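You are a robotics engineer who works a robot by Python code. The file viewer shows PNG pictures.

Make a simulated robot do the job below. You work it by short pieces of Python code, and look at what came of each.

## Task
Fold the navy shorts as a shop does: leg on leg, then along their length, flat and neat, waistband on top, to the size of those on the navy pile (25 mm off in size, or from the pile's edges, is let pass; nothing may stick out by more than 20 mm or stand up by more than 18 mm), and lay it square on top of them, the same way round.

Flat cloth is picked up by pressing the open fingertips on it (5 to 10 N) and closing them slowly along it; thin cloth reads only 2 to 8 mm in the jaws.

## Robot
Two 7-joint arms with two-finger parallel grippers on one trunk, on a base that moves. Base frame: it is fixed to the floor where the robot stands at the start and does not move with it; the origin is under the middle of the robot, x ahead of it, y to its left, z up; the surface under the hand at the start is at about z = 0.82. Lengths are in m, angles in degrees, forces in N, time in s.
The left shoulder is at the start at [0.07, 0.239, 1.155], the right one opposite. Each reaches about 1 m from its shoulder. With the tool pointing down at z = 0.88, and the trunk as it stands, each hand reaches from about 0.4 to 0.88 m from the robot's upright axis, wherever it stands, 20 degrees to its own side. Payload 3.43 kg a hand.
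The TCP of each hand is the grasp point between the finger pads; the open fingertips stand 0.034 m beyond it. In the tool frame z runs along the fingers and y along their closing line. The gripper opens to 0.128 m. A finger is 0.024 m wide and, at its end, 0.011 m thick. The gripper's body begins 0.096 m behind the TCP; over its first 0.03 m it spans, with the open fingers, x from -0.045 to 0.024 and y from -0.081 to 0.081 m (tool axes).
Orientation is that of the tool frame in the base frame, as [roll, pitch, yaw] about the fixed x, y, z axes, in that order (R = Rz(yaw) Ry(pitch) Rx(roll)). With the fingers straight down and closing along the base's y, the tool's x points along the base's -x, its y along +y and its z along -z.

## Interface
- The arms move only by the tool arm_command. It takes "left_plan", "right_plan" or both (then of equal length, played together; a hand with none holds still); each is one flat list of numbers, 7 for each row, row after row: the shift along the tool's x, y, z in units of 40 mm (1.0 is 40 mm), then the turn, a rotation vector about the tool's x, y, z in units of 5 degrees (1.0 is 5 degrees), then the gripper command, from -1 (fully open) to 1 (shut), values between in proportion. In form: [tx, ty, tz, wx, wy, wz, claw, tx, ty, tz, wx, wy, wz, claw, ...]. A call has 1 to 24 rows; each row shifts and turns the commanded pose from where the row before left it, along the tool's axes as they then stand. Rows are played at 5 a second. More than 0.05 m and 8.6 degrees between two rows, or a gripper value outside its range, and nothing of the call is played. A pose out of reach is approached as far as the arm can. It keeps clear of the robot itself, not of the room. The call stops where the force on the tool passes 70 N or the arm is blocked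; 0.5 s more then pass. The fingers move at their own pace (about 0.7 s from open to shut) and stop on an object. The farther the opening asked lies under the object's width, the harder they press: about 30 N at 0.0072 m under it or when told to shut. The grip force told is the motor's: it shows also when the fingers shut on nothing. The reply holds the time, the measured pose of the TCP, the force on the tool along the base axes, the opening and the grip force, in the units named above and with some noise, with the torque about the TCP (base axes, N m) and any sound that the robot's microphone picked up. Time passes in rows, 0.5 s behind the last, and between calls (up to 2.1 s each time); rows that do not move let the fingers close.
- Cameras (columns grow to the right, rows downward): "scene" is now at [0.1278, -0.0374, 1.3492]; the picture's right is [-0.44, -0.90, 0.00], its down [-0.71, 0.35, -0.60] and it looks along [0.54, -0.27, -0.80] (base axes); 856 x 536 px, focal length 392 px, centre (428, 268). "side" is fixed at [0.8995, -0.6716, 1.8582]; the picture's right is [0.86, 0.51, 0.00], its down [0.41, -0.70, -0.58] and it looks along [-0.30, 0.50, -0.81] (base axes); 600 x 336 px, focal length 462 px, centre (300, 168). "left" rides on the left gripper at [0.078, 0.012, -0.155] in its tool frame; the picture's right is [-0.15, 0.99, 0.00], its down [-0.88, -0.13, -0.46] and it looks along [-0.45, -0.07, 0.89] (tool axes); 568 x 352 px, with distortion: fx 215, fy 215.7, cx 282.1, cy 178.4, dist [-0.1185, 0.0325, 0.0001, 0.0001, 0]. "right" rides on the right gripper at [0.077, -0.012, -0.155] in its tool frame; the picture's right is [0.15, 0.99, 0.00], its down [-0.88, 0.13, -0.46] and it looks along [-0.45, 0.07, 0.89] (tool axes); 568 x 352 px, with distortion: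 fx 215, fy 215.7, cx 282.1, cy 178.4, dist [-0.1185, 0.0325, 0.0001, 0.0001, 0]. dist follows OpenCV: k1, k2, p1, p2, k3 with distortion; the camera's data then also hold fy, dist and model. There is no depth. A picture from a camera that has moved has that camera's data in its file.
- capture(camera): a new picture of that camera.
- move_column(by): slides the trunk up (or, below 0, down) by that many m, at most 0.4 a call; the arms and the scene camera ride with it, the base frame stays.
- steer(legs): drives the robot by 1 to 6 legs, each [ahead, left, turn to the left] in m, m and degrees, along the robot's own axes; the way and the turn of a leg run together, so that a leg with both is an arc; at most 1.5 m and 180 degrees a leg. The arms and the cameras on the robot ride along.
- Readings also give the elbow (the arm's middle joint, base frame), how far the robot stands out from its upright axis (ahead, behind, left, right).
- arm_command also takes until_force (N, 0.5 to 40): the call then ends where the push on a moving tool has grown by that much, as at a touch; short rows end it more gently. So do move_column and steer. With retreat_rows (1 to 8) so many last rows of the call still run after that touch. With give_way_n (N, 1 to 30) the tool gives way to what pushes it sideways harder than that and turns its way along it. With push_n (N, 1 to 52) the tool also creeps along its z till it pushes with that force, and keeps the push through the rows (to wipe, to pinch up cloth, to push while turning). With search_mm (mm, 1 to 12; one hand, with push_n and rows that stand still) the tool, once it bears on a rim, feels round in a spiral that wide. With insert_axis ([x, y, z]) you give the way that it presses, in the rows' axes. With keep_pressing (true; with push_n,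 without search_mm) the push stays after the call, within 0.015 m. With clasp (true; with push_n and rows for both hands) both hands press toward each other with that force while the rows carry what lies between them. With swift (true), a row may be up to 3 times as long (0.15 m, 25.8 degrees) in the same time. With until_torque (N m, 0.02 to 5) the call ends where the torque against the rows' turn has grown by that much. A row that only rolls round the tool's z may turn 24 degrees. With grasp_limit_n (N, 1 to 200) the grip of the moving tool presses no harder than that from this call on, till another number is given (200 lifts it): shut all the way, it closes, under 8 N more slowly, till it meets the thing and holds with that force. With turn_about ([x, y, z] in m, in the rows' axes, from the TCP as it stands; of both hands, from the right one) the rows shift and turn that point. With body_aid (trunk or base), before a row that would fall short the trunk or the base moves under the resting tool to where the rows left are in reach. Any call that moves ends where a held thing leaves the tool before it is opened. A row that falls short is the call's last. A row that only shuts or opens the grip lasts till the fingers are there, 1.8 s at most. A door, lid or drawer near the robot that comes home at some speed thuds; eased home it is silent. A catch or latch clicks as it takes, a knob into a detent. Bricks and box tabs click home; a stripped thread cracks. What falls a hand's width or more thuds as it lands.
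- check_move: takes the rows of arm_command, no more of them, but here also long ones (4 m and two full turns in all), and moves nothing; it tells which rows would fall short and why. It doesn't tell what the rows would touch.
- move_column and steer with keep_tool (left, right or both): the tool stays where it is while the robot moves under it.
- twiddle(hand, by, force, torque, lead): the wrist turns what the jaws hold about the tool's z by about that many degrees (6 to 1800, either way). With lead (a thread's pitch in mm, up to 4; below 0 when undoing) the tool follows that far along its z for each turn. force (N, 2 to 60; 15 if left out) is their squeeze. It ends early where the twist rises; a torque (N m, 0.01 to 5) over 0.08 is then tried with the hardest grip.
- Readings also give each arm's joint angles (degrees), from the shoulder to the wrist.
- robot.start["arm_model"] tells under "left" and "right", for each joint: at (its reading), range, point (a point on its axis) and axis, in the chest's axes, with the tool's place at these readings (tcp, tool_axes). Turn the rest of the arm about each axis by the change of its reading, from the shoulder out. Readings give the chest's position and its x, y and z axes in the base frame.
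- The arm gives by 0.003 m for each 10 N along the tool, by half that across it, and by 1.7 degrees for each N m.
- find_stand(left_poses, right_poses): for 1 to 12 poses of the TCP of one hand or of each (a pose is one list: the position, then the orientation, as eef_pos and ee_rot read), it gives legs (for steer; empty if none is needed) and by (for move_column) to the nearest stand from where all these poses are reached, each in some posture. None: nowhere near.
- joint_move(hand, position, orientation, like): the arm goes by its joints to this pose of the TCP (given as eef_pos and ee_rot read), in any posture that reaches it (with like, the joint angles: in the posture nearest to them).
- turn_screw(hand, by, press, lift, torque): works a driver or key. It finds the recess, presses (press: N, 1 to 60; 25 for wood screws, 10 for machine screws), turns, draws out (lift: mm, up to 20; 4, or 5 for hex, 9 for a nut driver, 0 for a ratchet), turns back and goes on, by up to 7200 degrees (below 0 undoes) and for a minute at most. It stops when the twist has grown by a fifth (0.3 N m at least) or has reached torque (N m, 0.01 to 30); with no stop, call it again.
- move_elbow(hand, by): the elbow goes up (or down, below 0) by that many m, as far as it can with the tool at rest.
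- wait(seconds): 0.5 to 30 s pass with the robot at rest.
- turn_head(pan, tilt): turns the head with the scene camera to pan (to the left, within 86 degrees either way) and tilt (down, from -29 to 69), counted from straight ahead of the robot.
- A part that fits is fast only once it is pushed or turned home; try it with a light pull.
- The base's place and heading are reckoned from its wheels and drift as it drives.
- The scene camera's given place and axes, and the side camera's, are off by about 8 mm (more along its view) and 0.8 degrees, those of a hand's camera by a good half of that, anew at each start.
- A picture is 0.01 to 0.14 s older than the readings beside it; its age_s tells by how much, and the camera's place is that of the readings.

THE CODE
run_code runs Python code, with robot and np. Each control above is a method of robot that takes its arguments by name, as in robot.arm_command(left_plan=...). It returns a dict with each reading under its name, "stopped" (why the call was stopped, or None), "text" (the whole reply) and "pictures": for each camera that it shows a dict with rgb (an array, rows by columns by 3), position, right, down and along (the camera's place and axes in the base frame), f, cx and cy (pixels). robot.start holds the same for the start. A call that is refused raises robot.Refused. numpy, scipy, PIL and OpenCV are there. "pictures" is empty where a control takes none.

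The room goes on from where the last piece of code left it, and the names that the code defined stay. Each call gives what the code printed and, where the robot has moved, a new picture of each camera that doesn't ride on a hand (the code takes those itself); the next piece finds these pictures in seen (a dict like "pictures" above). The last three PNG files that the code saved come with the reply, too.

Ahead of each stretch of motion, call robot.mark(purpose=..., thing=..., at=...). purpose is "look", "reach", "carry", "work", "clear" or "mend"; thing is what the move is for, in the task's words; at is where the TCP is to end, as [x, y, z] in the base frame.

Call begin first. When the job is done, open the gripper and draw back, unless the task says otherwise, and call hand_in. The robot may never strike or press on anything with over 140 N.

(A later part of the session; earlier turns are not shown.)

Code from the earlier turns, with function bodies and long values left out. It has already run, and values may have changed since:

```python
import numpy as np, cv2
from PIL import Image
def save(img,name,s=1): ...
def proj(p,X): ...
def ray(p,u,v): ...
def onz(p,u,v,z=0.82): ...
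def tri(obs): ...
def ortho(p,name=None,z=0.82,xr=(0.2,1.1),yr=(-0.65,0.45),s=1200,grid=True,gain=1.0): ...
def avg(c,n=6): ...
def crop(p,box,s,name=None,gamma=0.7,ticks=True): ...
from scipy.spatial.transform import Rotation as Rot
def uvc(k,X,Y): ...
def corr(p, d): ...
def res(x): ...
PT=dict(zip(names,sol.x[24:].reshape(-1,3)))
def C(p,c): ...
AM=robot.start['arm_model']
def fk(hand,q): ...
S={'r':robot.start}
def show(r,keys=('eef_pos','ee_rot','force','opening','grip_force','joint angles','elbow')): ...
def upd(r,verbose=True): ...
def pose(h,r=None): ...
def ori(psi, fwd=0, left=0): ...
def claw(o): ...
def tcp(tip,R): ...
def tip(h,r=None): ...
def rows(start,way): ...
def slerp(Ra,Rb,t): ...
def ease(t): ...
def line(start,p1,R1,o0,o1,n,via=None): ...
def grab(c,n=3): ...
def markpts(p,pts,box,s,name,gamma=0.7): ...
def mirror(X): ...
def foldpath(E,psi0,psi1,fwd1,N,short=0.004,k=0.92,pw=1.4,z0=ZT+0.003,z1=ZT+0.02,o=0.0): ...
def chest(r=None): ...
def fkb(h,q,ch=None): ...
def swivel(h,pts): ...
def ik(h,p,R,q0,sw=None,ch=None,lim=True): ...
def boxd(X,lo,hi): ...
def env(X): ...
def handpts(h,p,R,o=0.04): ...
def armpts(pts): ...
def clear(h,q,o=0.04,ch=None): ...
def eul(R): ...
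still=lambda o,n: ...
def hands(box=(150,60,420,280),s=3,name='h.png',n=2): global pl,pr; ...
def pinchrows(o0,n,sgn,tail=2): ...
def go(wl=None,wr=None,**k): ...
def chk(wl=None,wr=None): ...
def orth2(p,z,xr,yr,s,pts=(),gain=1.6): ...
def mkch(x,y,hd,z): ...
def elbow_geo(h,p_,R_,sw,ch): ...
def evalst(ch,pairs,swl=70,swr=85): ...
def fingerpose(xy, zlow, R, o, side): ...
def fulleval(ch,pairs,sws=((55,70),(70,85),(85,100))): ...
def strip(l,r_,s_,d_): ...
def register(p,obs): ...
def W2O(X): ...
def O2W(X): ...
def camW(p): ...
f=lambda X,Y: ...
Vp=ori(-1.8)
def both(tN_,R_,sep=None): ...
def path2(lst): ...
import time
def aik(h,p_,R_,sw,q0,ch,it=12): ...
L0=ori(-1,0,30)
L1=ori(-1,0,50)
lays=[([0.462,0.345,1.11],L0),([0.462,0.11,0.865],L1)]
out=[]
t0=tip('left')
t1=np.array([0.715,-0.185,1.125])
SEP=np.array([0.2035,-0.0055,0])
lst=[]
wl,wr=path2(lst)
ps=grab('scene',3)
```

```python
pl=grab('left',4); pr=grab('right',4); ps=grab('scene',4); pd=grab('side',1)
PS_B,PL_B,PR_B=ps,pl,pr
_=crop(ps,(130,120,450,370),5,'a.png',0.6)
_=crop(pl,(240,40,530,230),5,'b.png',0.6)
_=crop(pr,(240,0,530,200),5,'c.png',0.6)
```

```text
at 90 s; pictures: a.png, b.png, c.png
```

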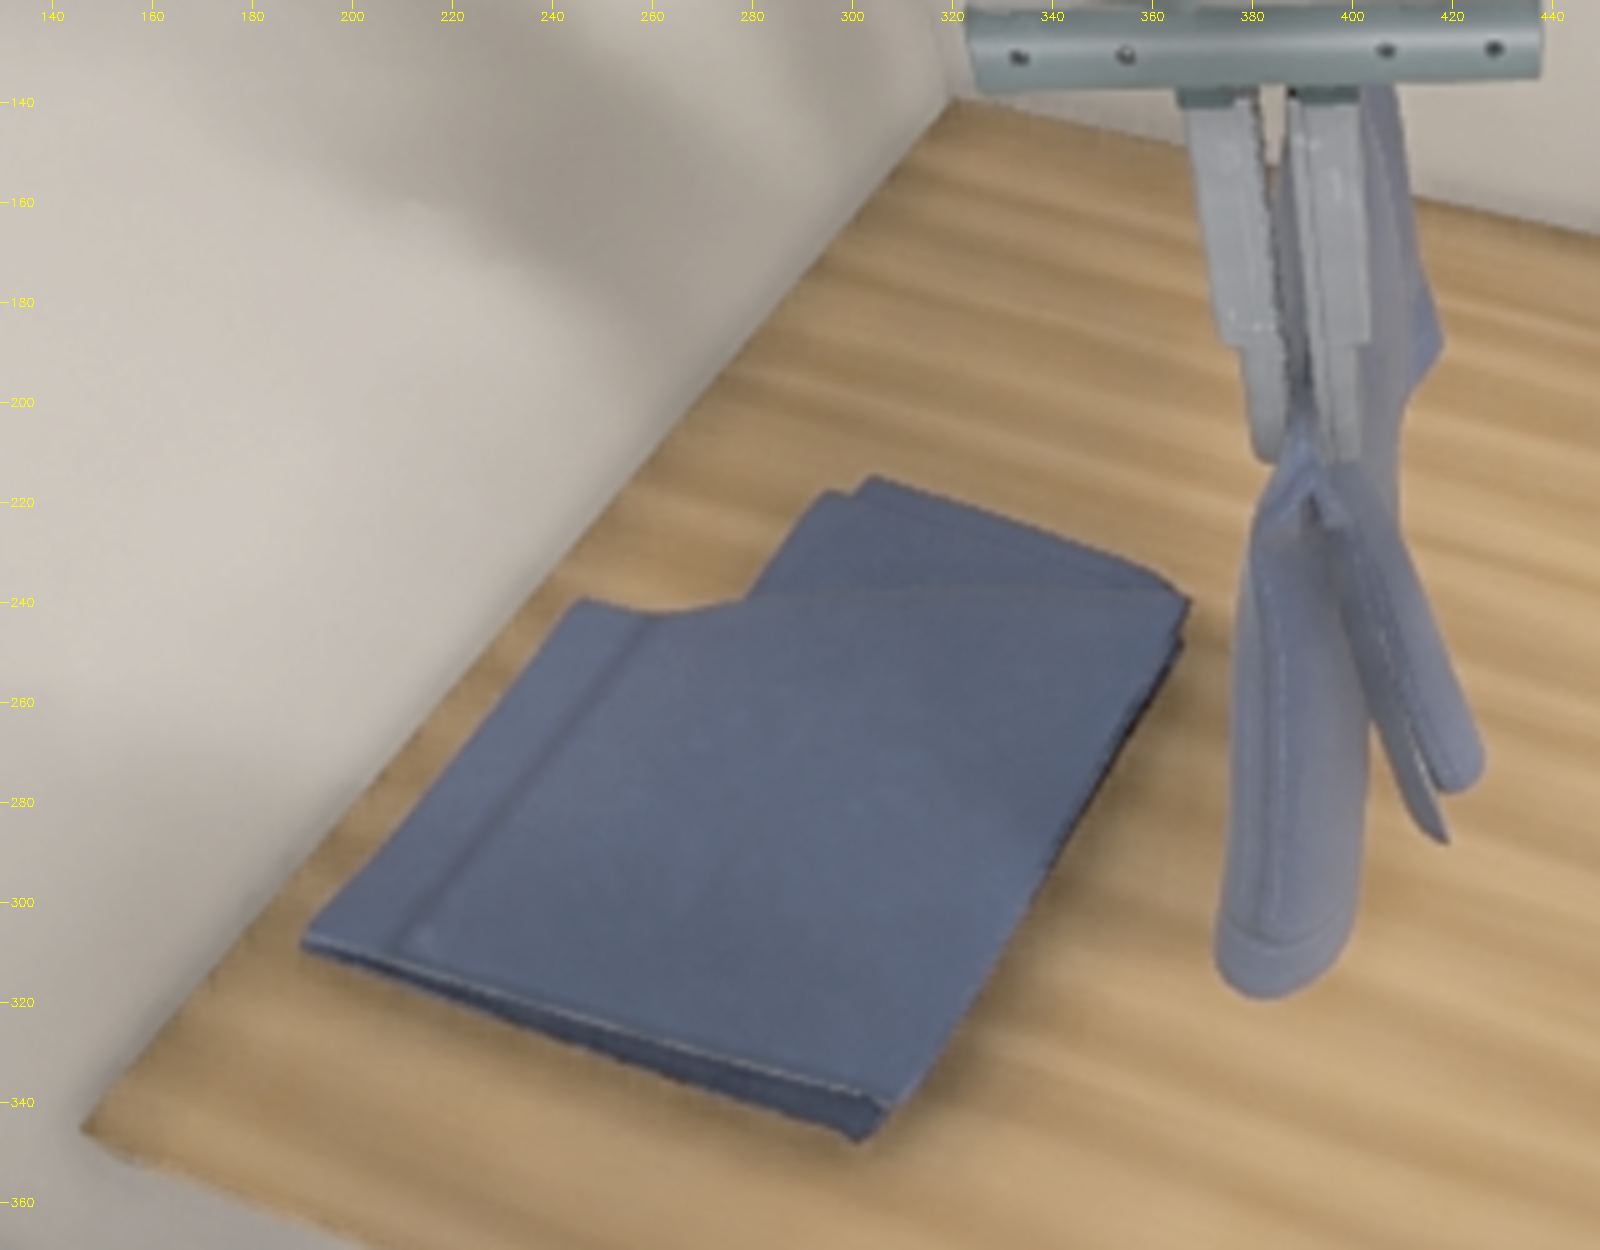

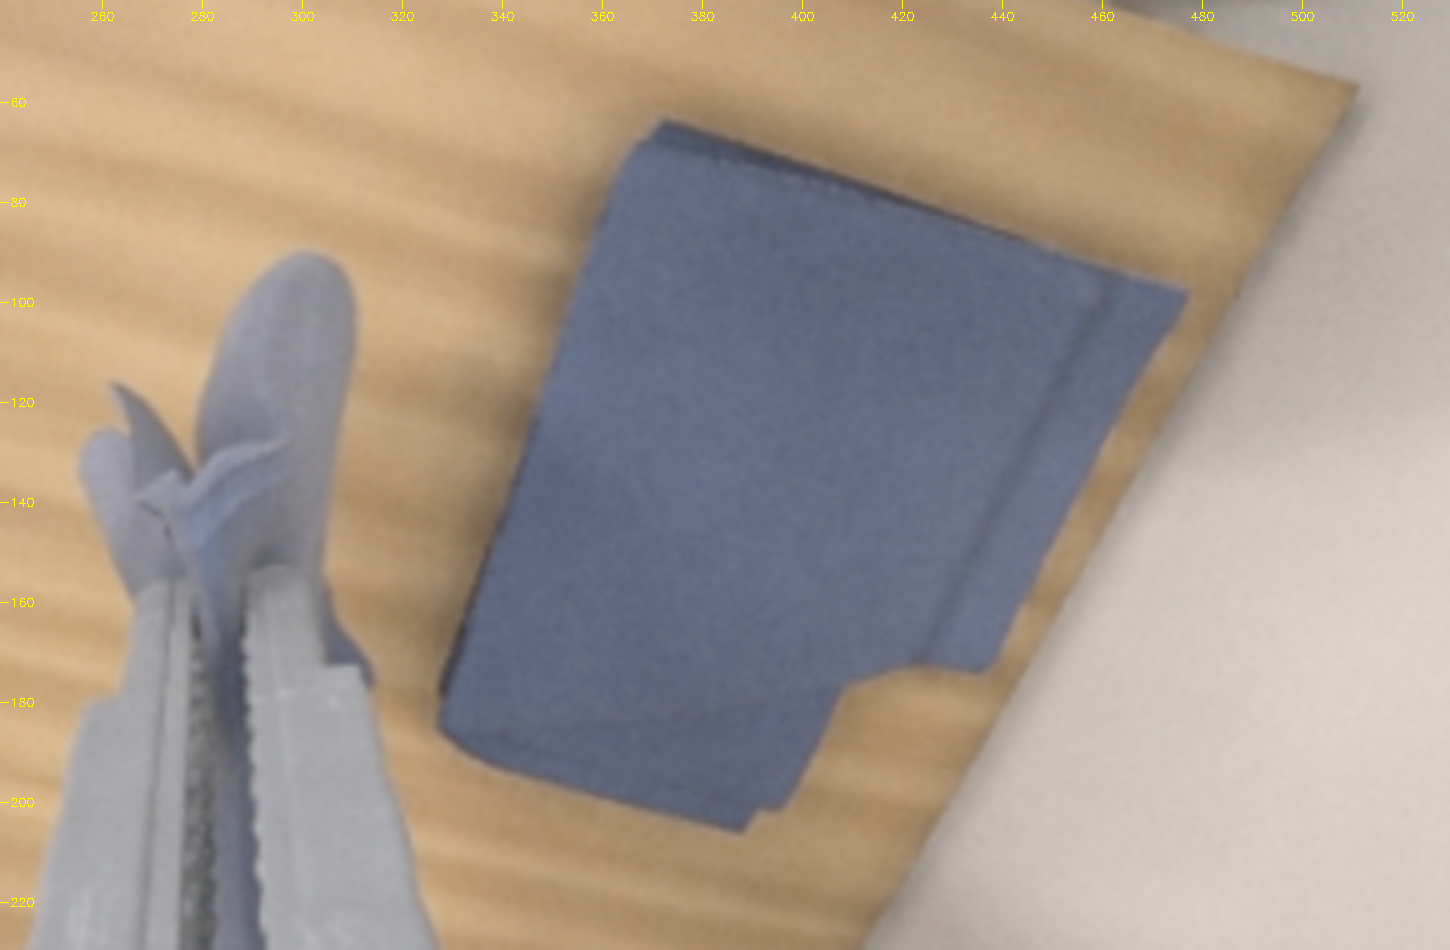

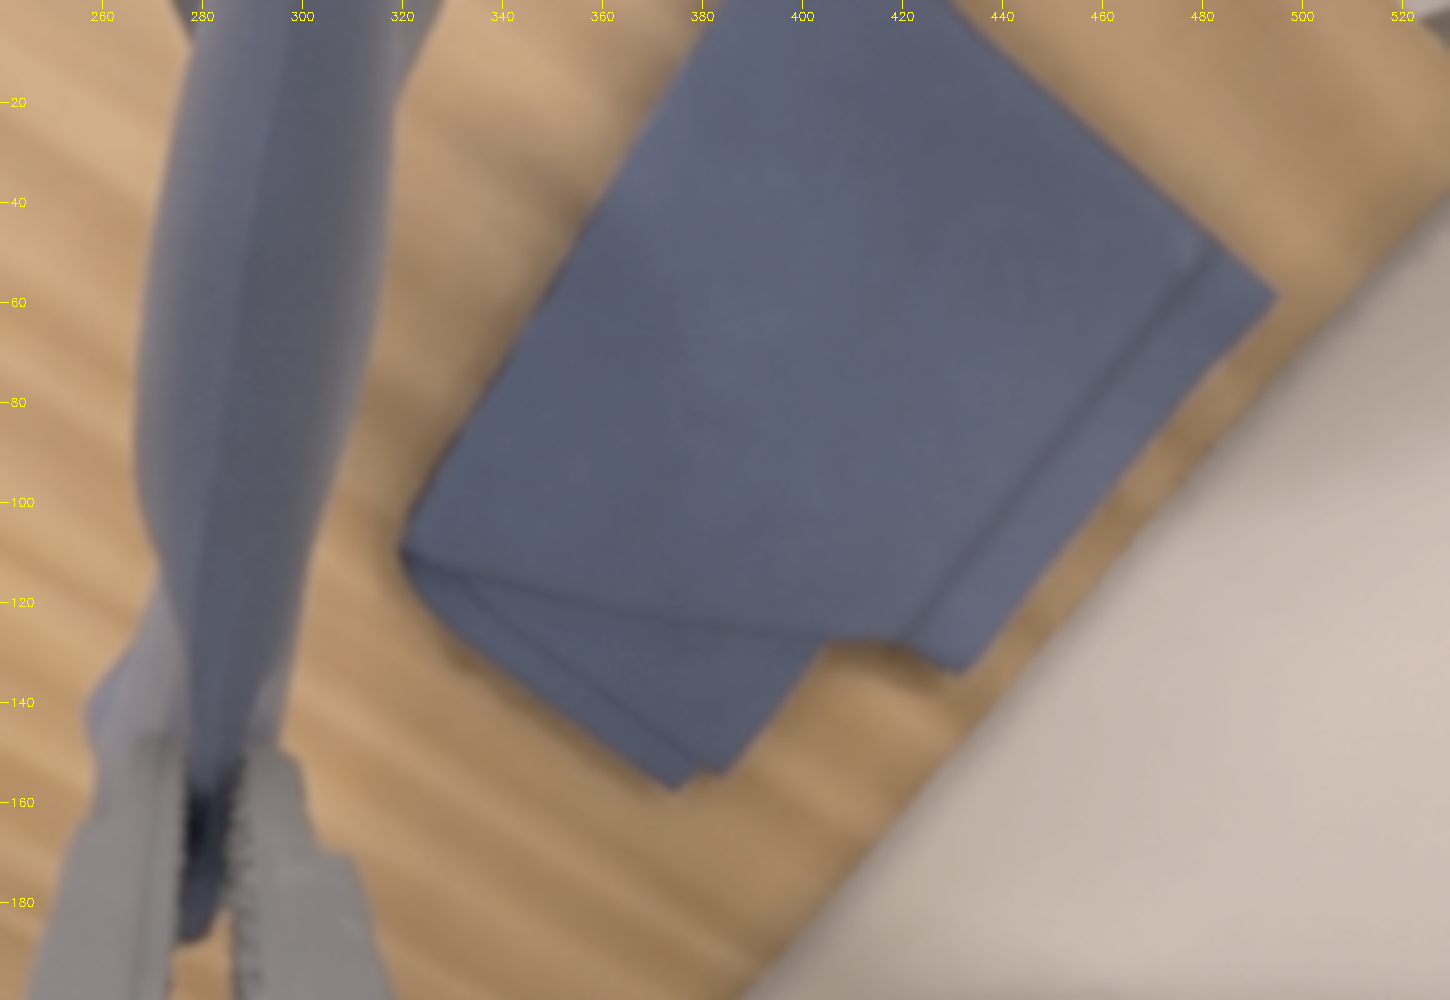

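```python
s_=lambda X,Y:(ps,130+X/5-.5,120+Y/5-.5); l_=lambda X,Y:(pl,240+X/5-.5,40+Y/5-.5); r_=lambda X,Y:(pr,240+X/5-.5,Y/5-.5)
OB={'pHem1':[s_(873,474),l_(742,834),r_(673,794)],'pHem2':[s_(826,489),l_(783,810),r_(724,776)],'pWF':[s_(578,597),l_(990,673),r_(962,677)],
'pWN':[s_(302,935),l_(1190,290),r_(1279,294)],'pFN':[s_(893,1107),l_(632,147)],'pFF':[s_(1192,599),l_(437,722),r_(399,552)],'pFNlow':[s_(862,1144),l_(665,119)],'Tnl':[s_(79,1129),l_(1360,84)]}
PB={}
for k,o in OB.items():
    X,e=tri(o); PB[k]=X; print(k,X,(X-PT[k]).round(4) if k in PT else '',e)
REG=register(ps,[(PT[k],)+OB[k][0][1:] for k in ['pHem1','pHem2','pWF','pWN','pFN','pFF']]+[(PT['Tfl'],)+s_(952,98)[1:]])
pN,RN=pose('left'); tN=tip('left')
for k,o in {'band bottom near':[s_(1265,1000),l_(305,250)],'hem inner lower':[s_(1448,845),l_(110,380)],'hem inner upper':[s_(1455,793),l_(105,427)],'crotch':[s_(1345,527),l_(135,500)]}.items():
    X,e=tri(o); print(k,'tool frame from tip',RN.inv().apply(X-tN).round(3),e)
print(np.linalg.norm(tip('right')-tN))
```

```text
pHem1 [0.735 0.261 0.834] [ 0.003 -0.003 -0.003] [array([0.1, 0.2]), array([-0.4,  0.1]), array([0.5, 0.1])]
pHem2 [0.714 0.275 0.839] [ 0.    -0.004 -0.002] [array([-0. ,  0.3]), array([-0.3,  0.4]), array([ 0.4, -0. ])]
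pWF [0.617 0.348 0.841] [-0.    -0.004 -0.002] [array([0.1, 0.4]), array([-0.8,  0.3]), array([1.1, 0.2])]
pWN [0.425 0.351 0.84 ] [-0.001 -0.004 -0.003] [array([0.5, 0.4]), array([-0.4,  0.3]), array([1.1, 0. ])]
pFN [0.429 0.086 0.839] [ 0.004 -0.003 -0.01 ] [array([0.9, 0.2]), array([ 0.8, -0. ])]
pFF [0.701 0.078 0.838] [ 0.003 -0.003 -0.006] [array([-0. ,  0.9]), array([0.2, 1.3]), array([ 0.1, -0.6])]
pFNlow [0.415 0.097 0.828]  [array([-0.3, -0.1]), array([-0.3,  0. ])]
Tnl [0.333 0.395 0.82 ]  [array([0.1, 0.1]), array([0.2, 0. ])]
reg [ 0.418 -4.615] 0.17409522209826805 [-0.6  0.2 -0.2  0.1  0.1  0.1  0.6 -0.1 -0.1 -0.2 -0.   0.2  0.3 -0. ]
band bottom near tool frame from tip [0.043 0.037 0.246] [array([-0.9,  0.1]), array([-0.9,  0.2])]
hem inner lower tool frame from tip [ 0.017 -0.035  0.185] [array([ 0.1, -0. ]), array([ 0.1, -0.1])]
hem inner upper tool frame from tip [ 0.004 -0.038  0.171] [array([ 0.1, -0. ]), array([ 0.1, -0. ])]
crotch tool frame from tip [ 0.025 -0.011  0.012] [array([ 1.6, -0.6]), array([ 2.3, -1.2])]
0.2021485379789946
at 90 s; pictures: none, as the robot has not moved
```

```python
SEP=np.array([0.203,-0.002,0]); PSI=-0.8
t0=tip('left'); sep0=tip('right')-t0; a0=np.arctan2(sep0[1],sep0[0]); a1=np.arctan2(SEP[1],SEP[0])
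t1=np.array([0.463,0.285,1.115]); Ra=pose('left')[1]; Rb=ori(PSI,0,30)
lst=[]; n=20
for i in range(1,n+1):
    t=ease(i/n); a=a0+(a1-a0)*t
    lst.append((t0+(t1-t0)*t,slerp(Ra,Rb,t),0.2025*np.array([np.cos(a),np.sin(a),0])))
wl,wr=path2(lst)
q=np.array(S['r']['left_joint angles']); print('swivel',swivel('left',fkb('left',q)[2]))
for sw in (65,80,95):
    qa,e,pts,m=aik('left',wl[-1][0],wl[-1][1],sw,q,chest()); print(sw,qa.round(),round(env(armpts(pts))['left'].min()-.06,3))
if chk(wl,wr): r=go(wl,wr)
pl=grab('left',2); pr=grab('right',2); ps=grab('scene',2)
_=crop(ps,(60,0,400,370),3,'a.png',0.6); Image.fromarray(np.hstack([crop(pl,(60,0,460,260),2,gamma=.6),crop(pr,(60,0,460,260),2,gamma=.6)])).save('b.png')
```

```text
swivel 78.20445823022955
65 [ 110.   17. -113.   95.  -98.   88. -147.] 0.067
80 [ 100.   19.  -99.   95. -107.  100. -150.] 0.047
95 [  89.   20.  -84.   95. -117.  111. -155.] 0.043
every row is in reach
t 95.3 stopped: None
  left {'eef_pos': [0.4624, 0.2678, 1.1442], 'ee_rot': [150.0, -0.2, 179.5], 'force': [-0.4, -0.6, -1.7], 'opening': 0.0074, 'grip_force': 14.6, 'joint angles': [108.2, 17.7, -110.0, 96.5, -99.7, 90.5, -146.8], 'elbow': [0.159, 0.282, 1.434]}
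  right {'eef_pos': [0.6649, 0.2655, 1.1442], 'ee_rot': [150.0, -0.5, 179.6], 'force': [0.6, -0.4, -0.5], 'opening': 0.0099, 'grip_force': 25.8, 'joint angles': [90.7, 16.7, -84.6, 64.4, -92.3, 65.2, -88.4], 'elbow': [0.634, -0.193, 1.322]}
  base [0.0508, -0.288, 43.2] chest [0.0553, -0.2831, 1.3135] out [0.86, 0.3, 0.42, 0.41]
at 95 s; pictures: scene, side, a.png, b.png
```

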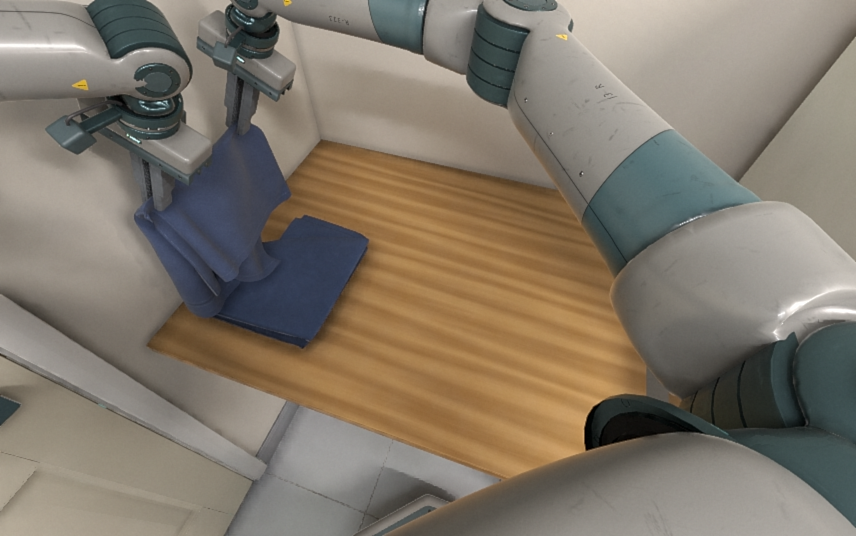

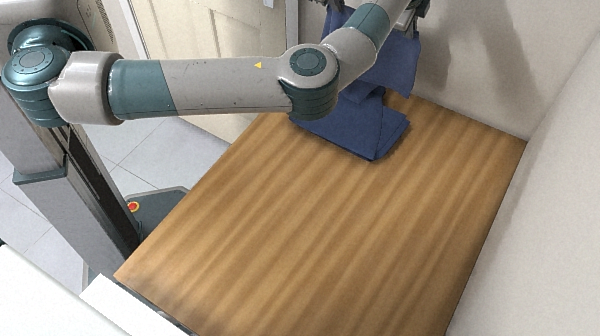

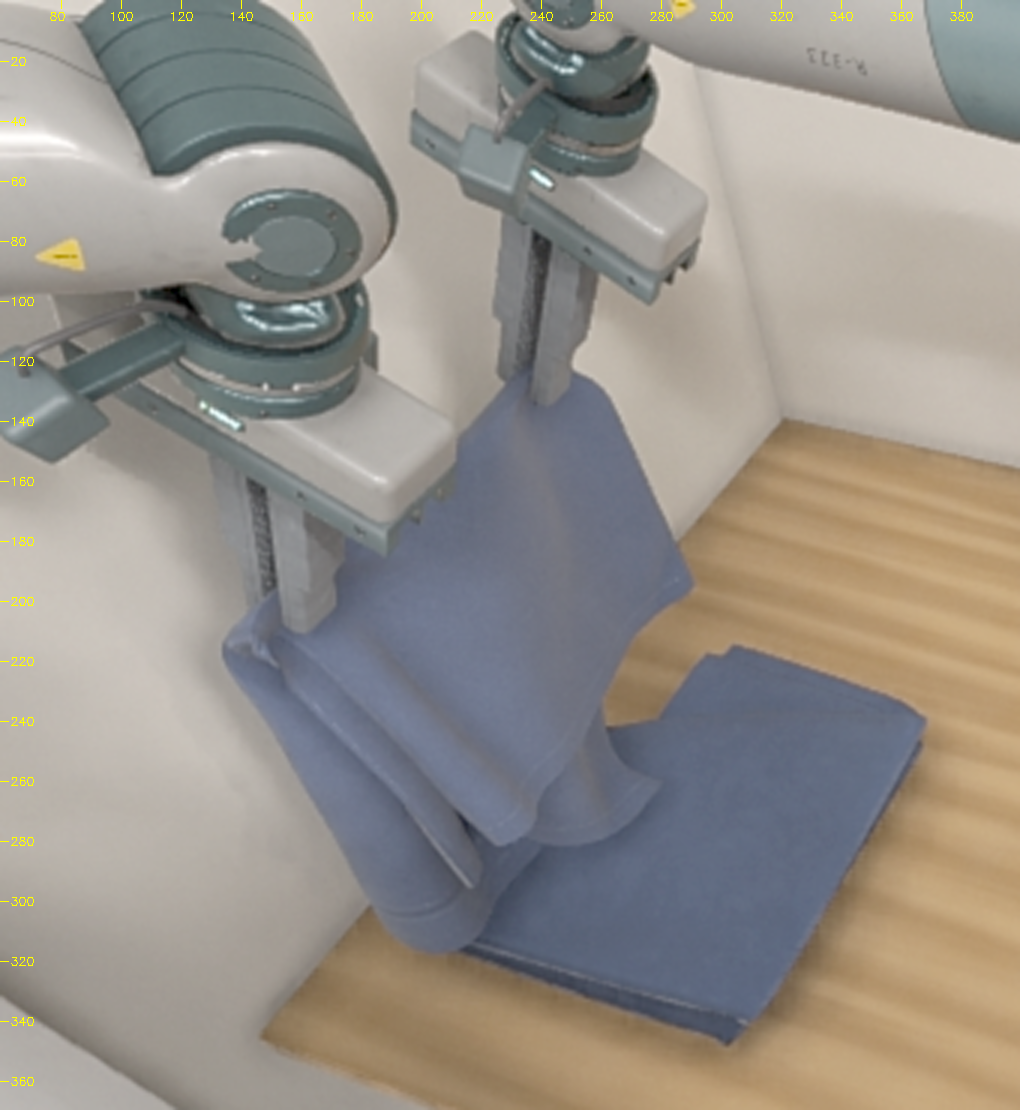

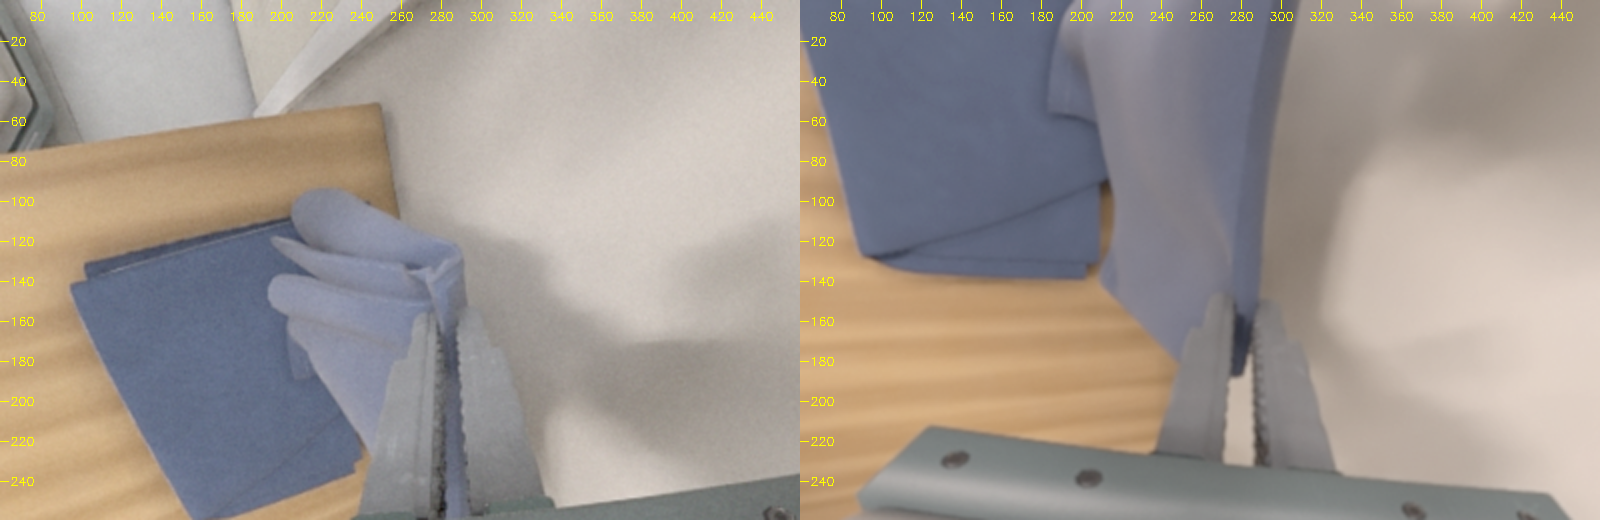

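```python
pl=grab('left',2); pr=grab('right',2); ps=grab('scene',2); pd=grab('side',3)
_=crop(ps,(120,110,330,340),5,'a.png',0.55)
Image.fromarray(np.hstack([crop(pl,(160,70,320,250),5,gamma=.55),crop(pr,(160,0,320,180),5,gamma=.55)])).save('b.png')
_=crop(pd,(290,0,450,170),6,'c.png',0.55)
```

```text
at 95 s; pictures: a.png, b.png, c.png
```

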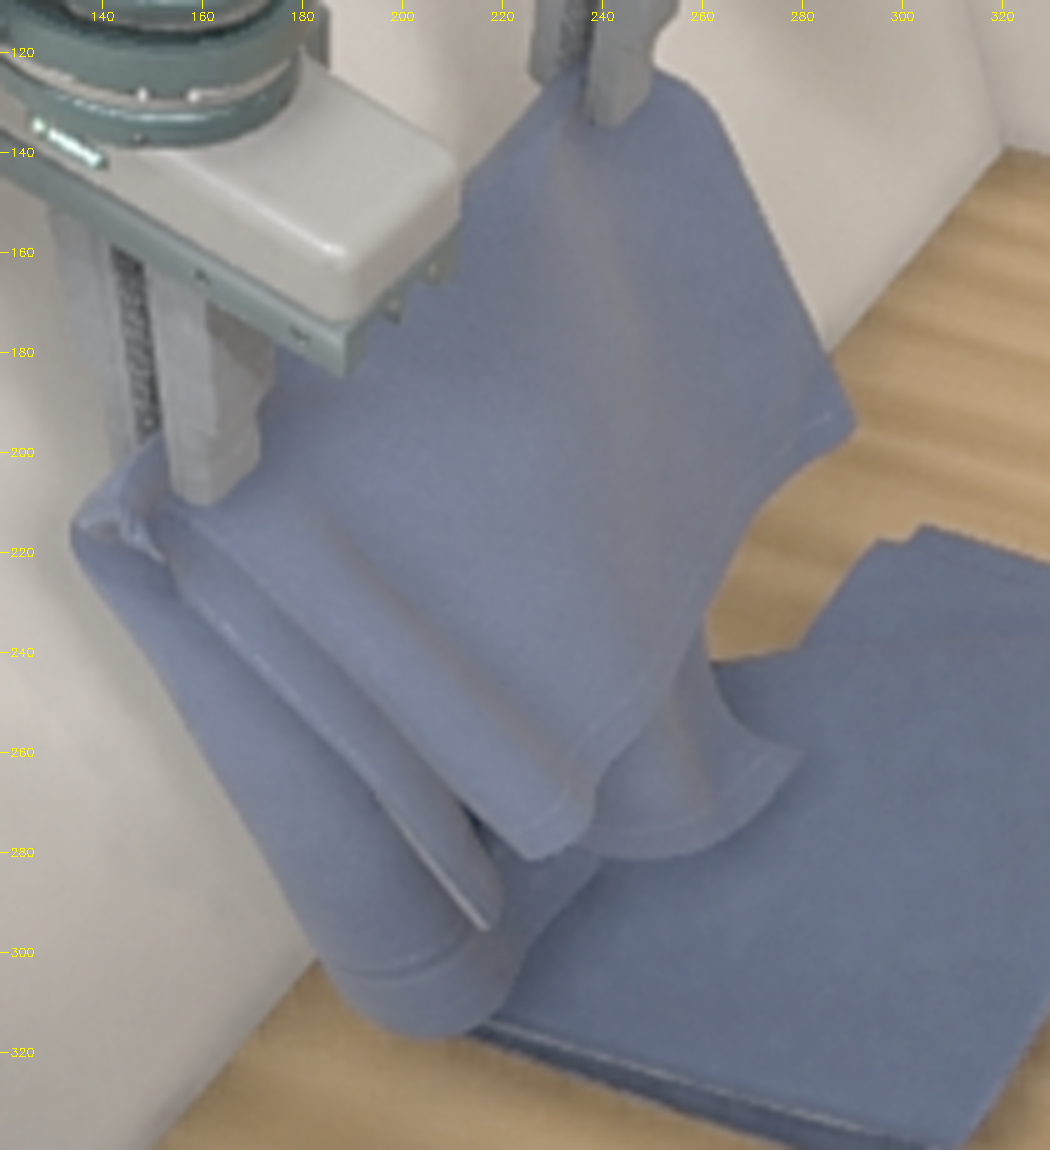

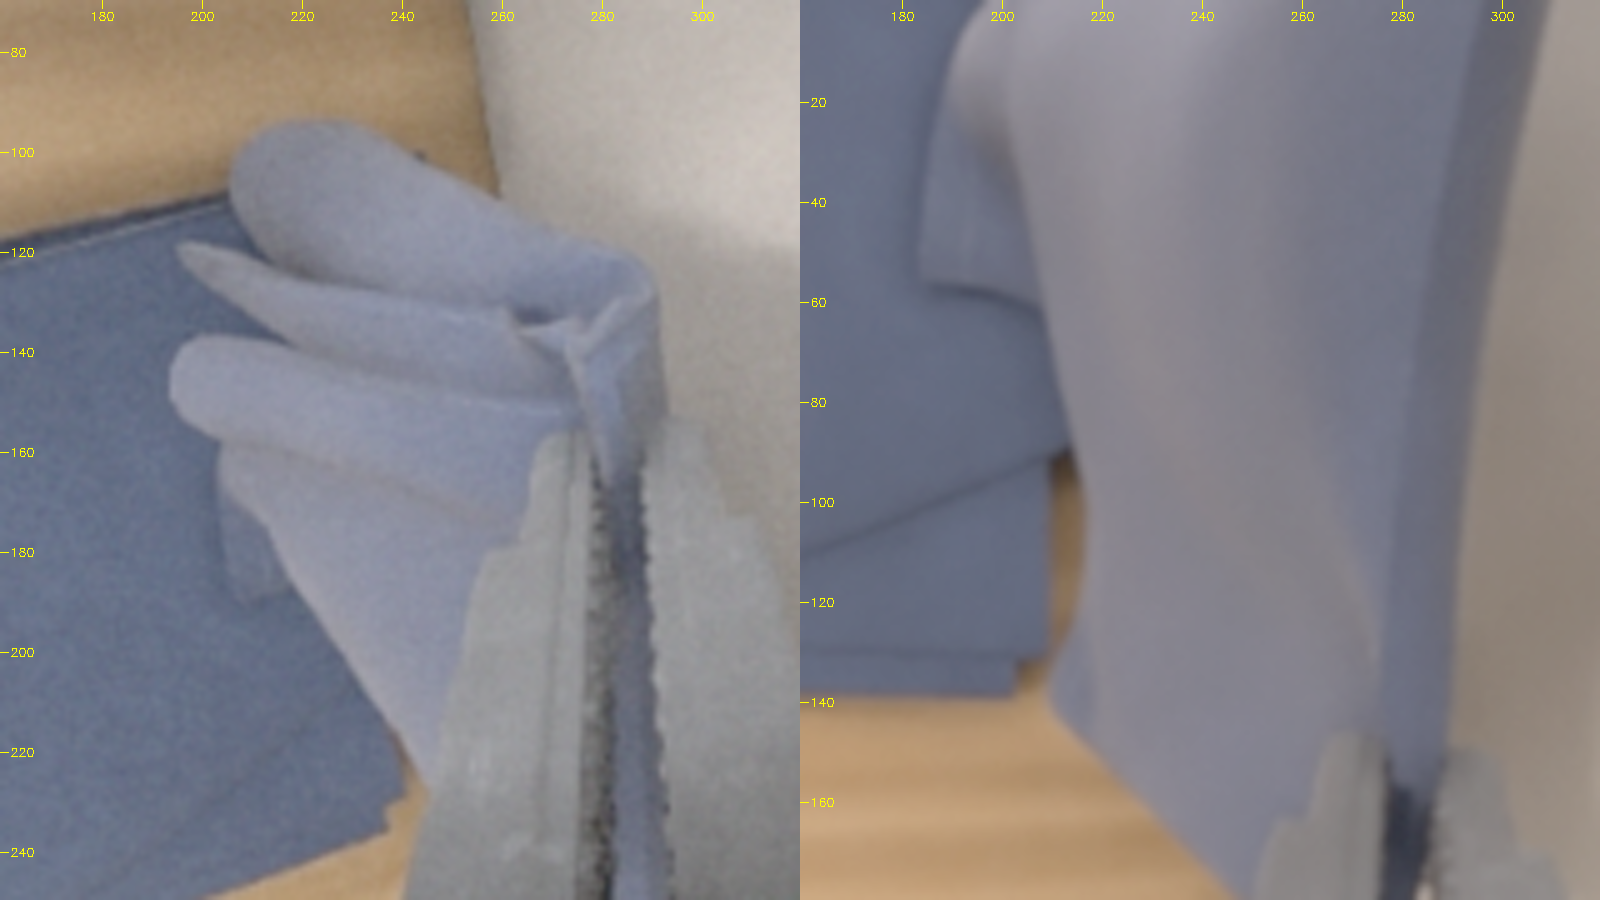

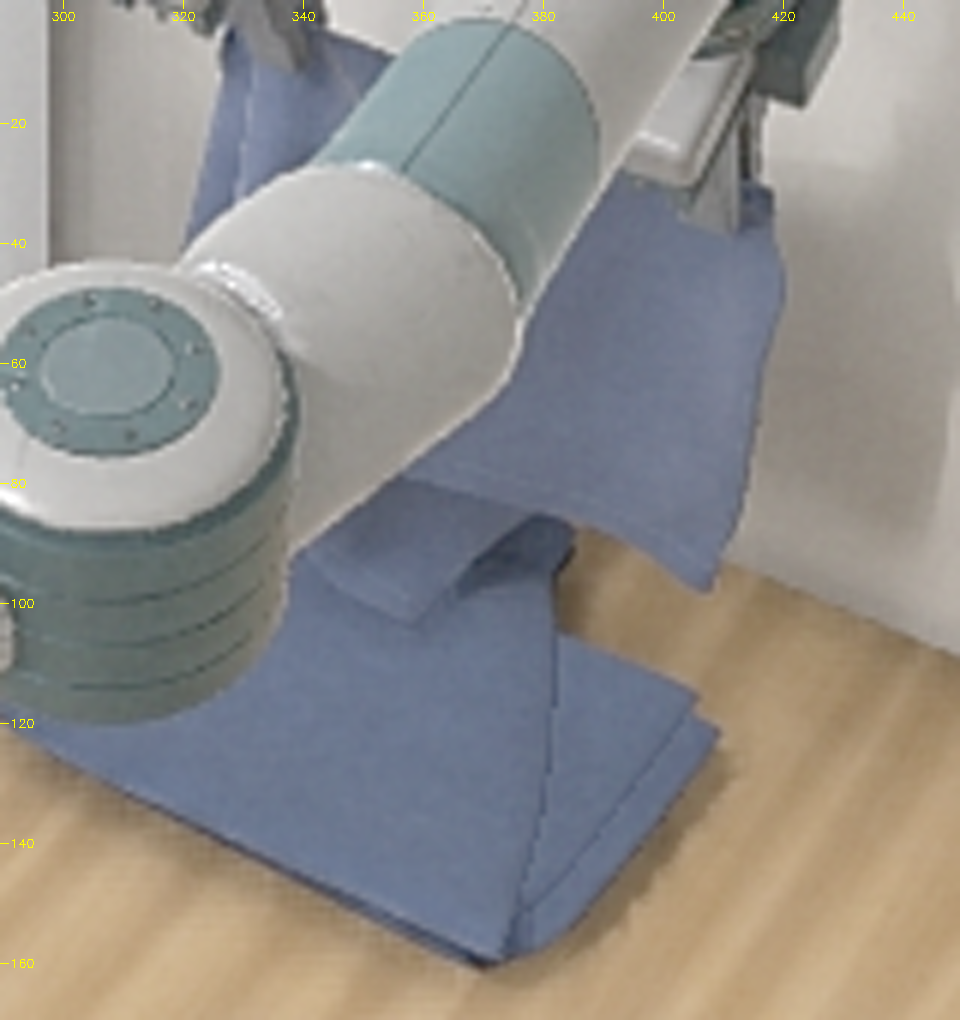

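```python
def camO(p):
    q=dict(p); q['position']=W2O(p['position']); Rz=Rot.from_euler('z',REG[2])
    for k in ['right','down','along']: q[k]=Rz.apply(p[k])
    return q
pdo=camO(pd)
s_=lambda X,Y:(ps,120+X/5-.5,110+Y/5-.5); l_=lambda X,Y:(pl,160+X/5-.5,70+Y/5-.5); r_=lambda X,Y:(pr,160+(X-800)/5-.5,Y/5-.5); d_=lambda X,Y:(pdo,290+X/6-.5,Y/6-.5)
for k,o in {'band far corner':[s_(805,752),l_(240,603),r_(918,280),d_(413,626)],'band near bottom':[s_(425,1038),l_(300,120)],'hem inner lower':[s_(487,930),l_(177,245)],'hem inner upper':[s_(535,860),l_(180,345)],'hem outer':[s_(858,425),r_(1047,700),d_(710,590)]}.items():
    X,e=tri(o); print(k,X.round(3),e)
print(tip('left'),tip('right'))
```

```text
band far corner [0.578 0.23  0.854] [array([ 0.2, -0. ]), array([-0.1,  0.4]), array([ 0.4, -1.5]), array([0.5, 0.2])]
band near bottom [0.405 0.306 0.848] [array([-2.7,  1.4]), array([-0.8,  2.7])]
hem inner lower [0.424 0.242 0.933] [array([ 0.2, -0.1]), array([ 0. , -0.2])]
hem inner upper [0.449 0.233 0.947] [array([ 0.4, -0.4]), array([ 0. , -0.6])]
hem outer [0.707 0.257 0.924] [array([-0.4, -0. ]), array([0.1, 0.8]), array([-0.4,  0.2])]
[0.462 0.285 1.115] [0.665 0.283 1.115]
at 95 s; pictures: none, as the robot has not moved
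```

```python
t0=tip('left'); t1=np.array([0.470,0.340,1.142]); Ra=ori(PSI,0,30); Rb=ori(PSI,0,38)
lst=[]; n=11
for i in range(1,n+1):
    t=ease(i/n); tz=ease(min(1,i/5))
    lst.append((t0+(t1-t0)*np.array([t,t,tz]),slerp(Ra,Rb,t)))
wl,wr=path2(lst)
q=np.array(S['r']['left_joint angles']); print('swivel',swivel('left',fkb('left',q)[2]))
for sw in (60,70,80):
    qa,e,pts,m=aik('left',wl[-1][0],wl[-1][1],sw,q,chest()); print(sw,qa.round(),pts[3].round(3),round(env(armpts(pts))['left'].min()-.06,3))
robot.mark(purpose='carry',thing='folded navy shorts to the navy pile',at=[0.665,0.07,0.885])
if chk(wl,wr): r=go(wl,wr)
def look3(n=2):
    global pl,pr,ps,pd,pdo
    pl=grab('left',n); pr=grab('right',n); ps=grab('scene',n); pd=grab('side',n); pdo=camO(pd)
look3(1)
_=crop(ps,(80,70,330,340),4,'a.png',0.55)
Image.fromarray(np.hstack([crop(pl,(130,50,330,250),4,gamma=.55),crop(pr,(130,0,330,200),4,gamma=.55)])).save('b.png')
_=crop(pd,(290,0,450,170),6,'c.png',0.55)
```

```text
swivel 68.10617435030264
60 [ 113.   16. -118.   92. -102.   87. -150.] [0.164 0.271 1.461] 0.073
70 [ 107.   18. -109.   92. -108.   95. -153.] [0.159 0.289 1.422] 0.056
80 [ 100.   20.  -99.   92. -115.  102. -155.] [0.157 0.3   1.381] 0.045
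every row is in reach
t 97.9 stopped: None
  left {'eef_pos': [0.4698, 0.3184, 1.1684], 'ee_rot': [142.0, -0.6, 179.2], 'force': [-1.0, -1.5, -1.4], 'opening': 0.0074, 'grip_force': 14.4, 'joint angles': [110.0, 17.5, -113.0, 92.8, -105.0, 91.4, -150.8], 'elbow': [0.157, 0.279, 1.445]}
  right {'eef_pos': [0.6731, 0.3169, 1.1694], 'ee_rot': [142.2, -0.3, 179.0], 'force': [0.8, -0.2, -1.2], 'opening': 0.0099, 'grip_force': 25.8, 'joint angles': [90.4, 12.2, -81.8, 56.0, -92.7, 59.1, -92.5], 'elbow': [0.6151, -0.165, 1.322]}
  base [0.0508, -0.288, 43.2] chest [0.0553, -0.2827, 1.3134] out [0.9, 0.3, 0.42, 0.38]
at 98 s; pictures: scene, side, a.png, b.png, c.png
```

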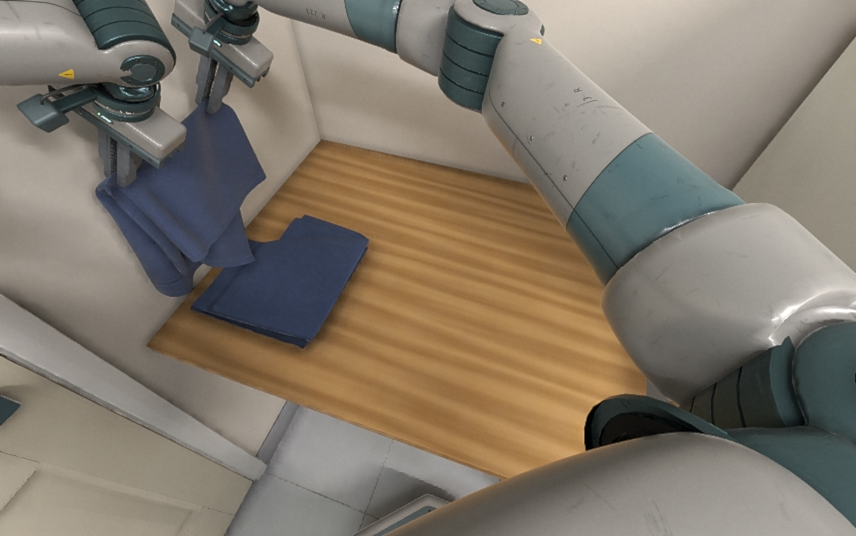

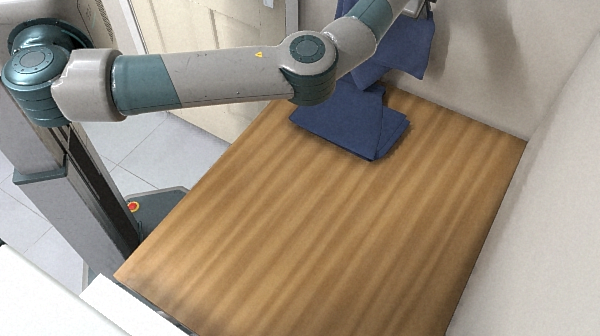

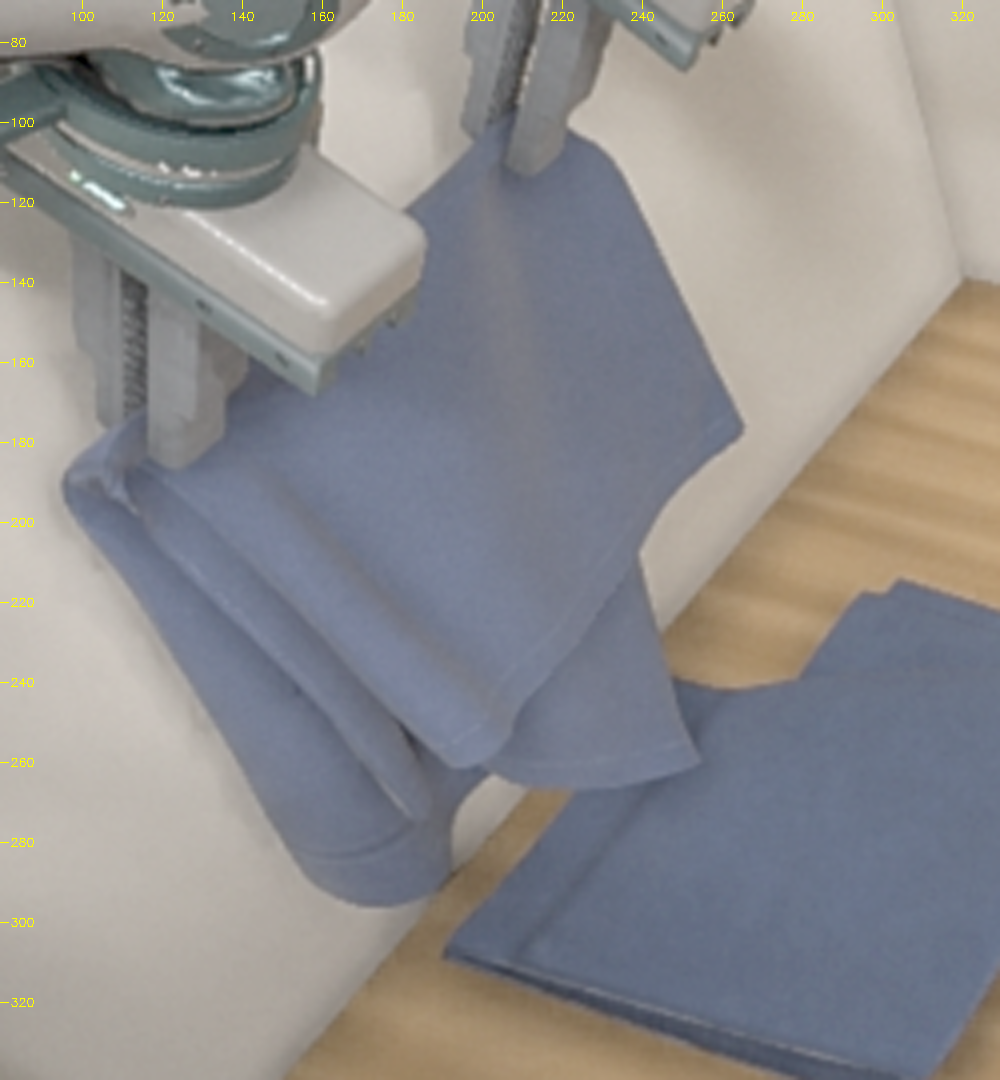

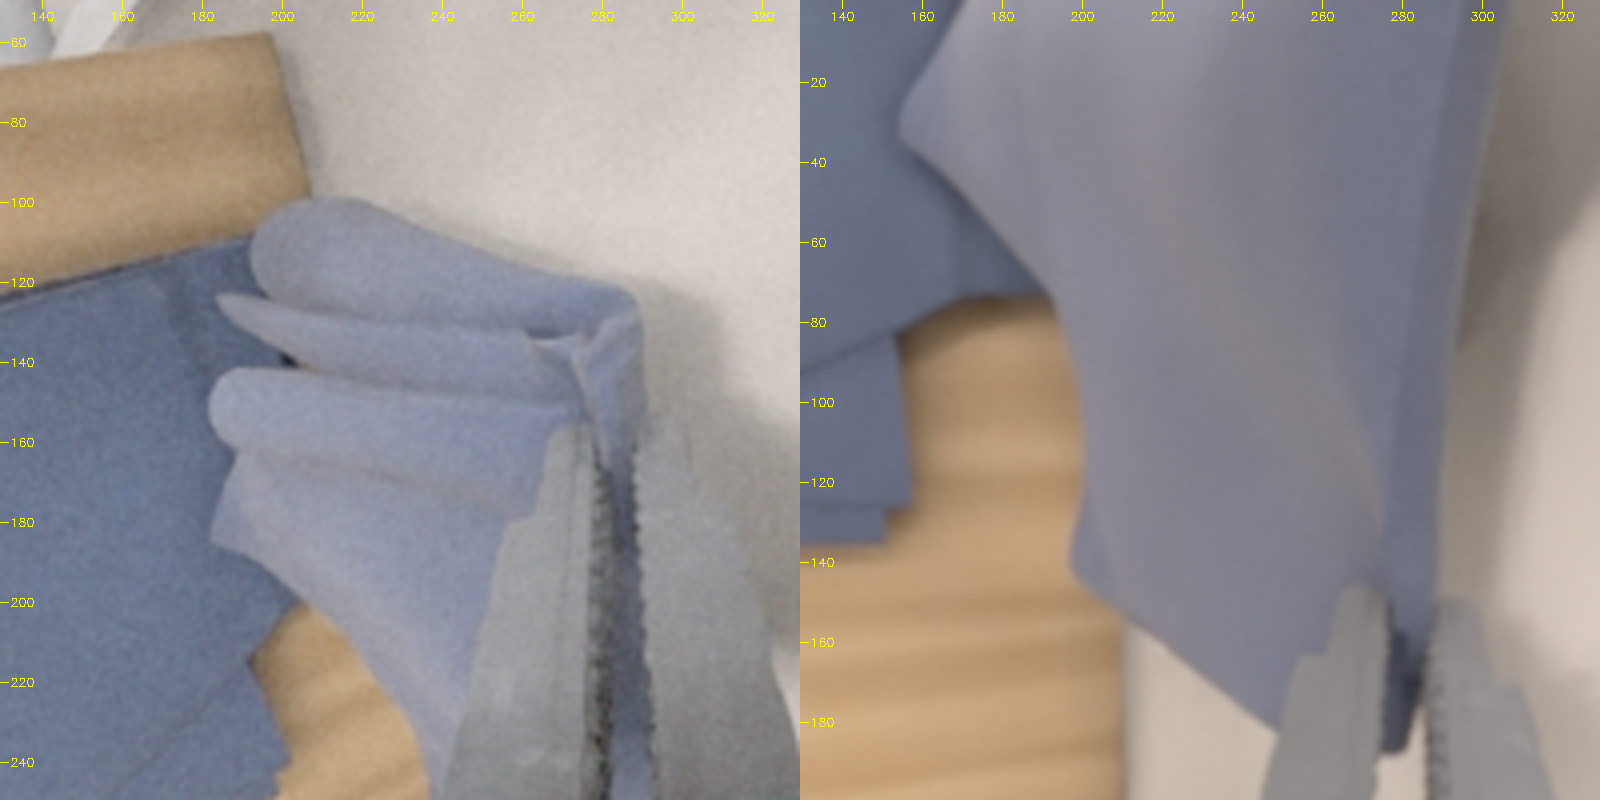

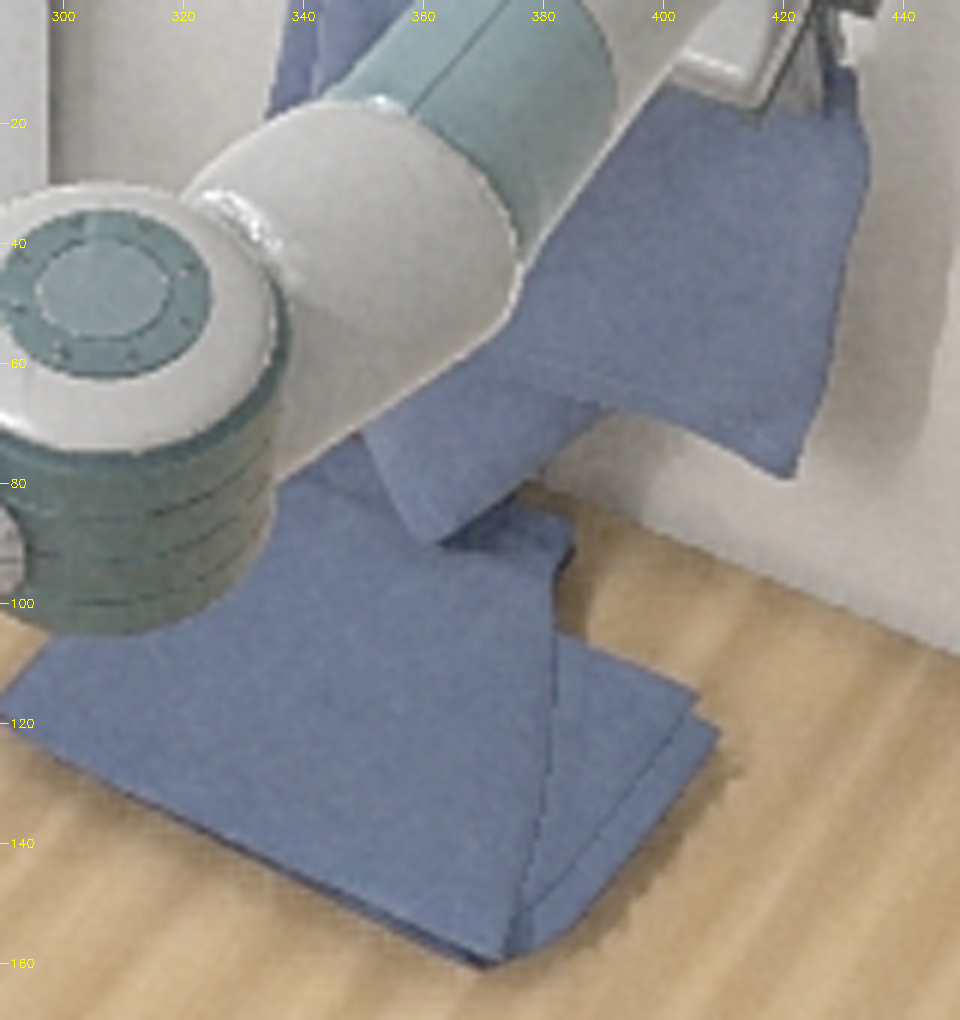

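```python
s_=lambda X,Y:(ps,80+X/4-.5,70+Y/4-.5); l_=lambda X,Y:(pl,130+X/4-.5,50+Y/4-.5); r_=lambda X,Y:(pr,130+(X-800)/4-.5,Y/4-.5); d_=lambda X,Y:(pdo,290+X/6-.5,Y/6-.5)
for k,o in {'band far corner':[s_(702,766),l_(211,542),r_(898,135),d_(428,544)],'band near bottom':[s_(380,908),l_(310,200)],'hem inner lower':[s_(413,822),l_(215,296)],'hem inner upper':[s_(470,770),l_(220,375)],'hem outer':[s_(746,430),r_(1070,570),d_(793,478)]}.items():
    X,e=tri(o); print(k,X.round(3),e)
print(tip('left'),tip('right'))
look3(3)
_=crop(ps,(130,190,290,320),8,'a.png',0.5)
Image.fromarray(np.hstack([crop(pl,(130,50,330,250),4,gamma=.55),crop(pr,(130,0,330,200),4,gamma=.55)])).save('b.png')
```

```text
band far corner [0.559 0.282 0.855] [array([-0.2, -0.5]), array([ 0.4, -0. ]), array([-0.4, -1.1]), array([0. , 0.5])]
band near bottom [0.418 0.374 0.871] [array([-3.3,  1.6]), array([-0.8,  3.2])]
hem inner lower [0.431 0.303 0.961] [array([ 0.5, -0.3]), array([ 0.1, -0.6])]
hem inner upper [0.459 0.294 0.966] [array([-0.4,  0.3]), array([-0. ,  0.6])]
hem outer [0.718 0.317 0.95 ] [array([-0.4, -0.2]), array([0.1, 0.4]), array([-0.3,  0.3])]
[0.47  0.339 1.142] [0.673 0.338 1.143]
at 98 s; pictures: a.png, b.png
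```

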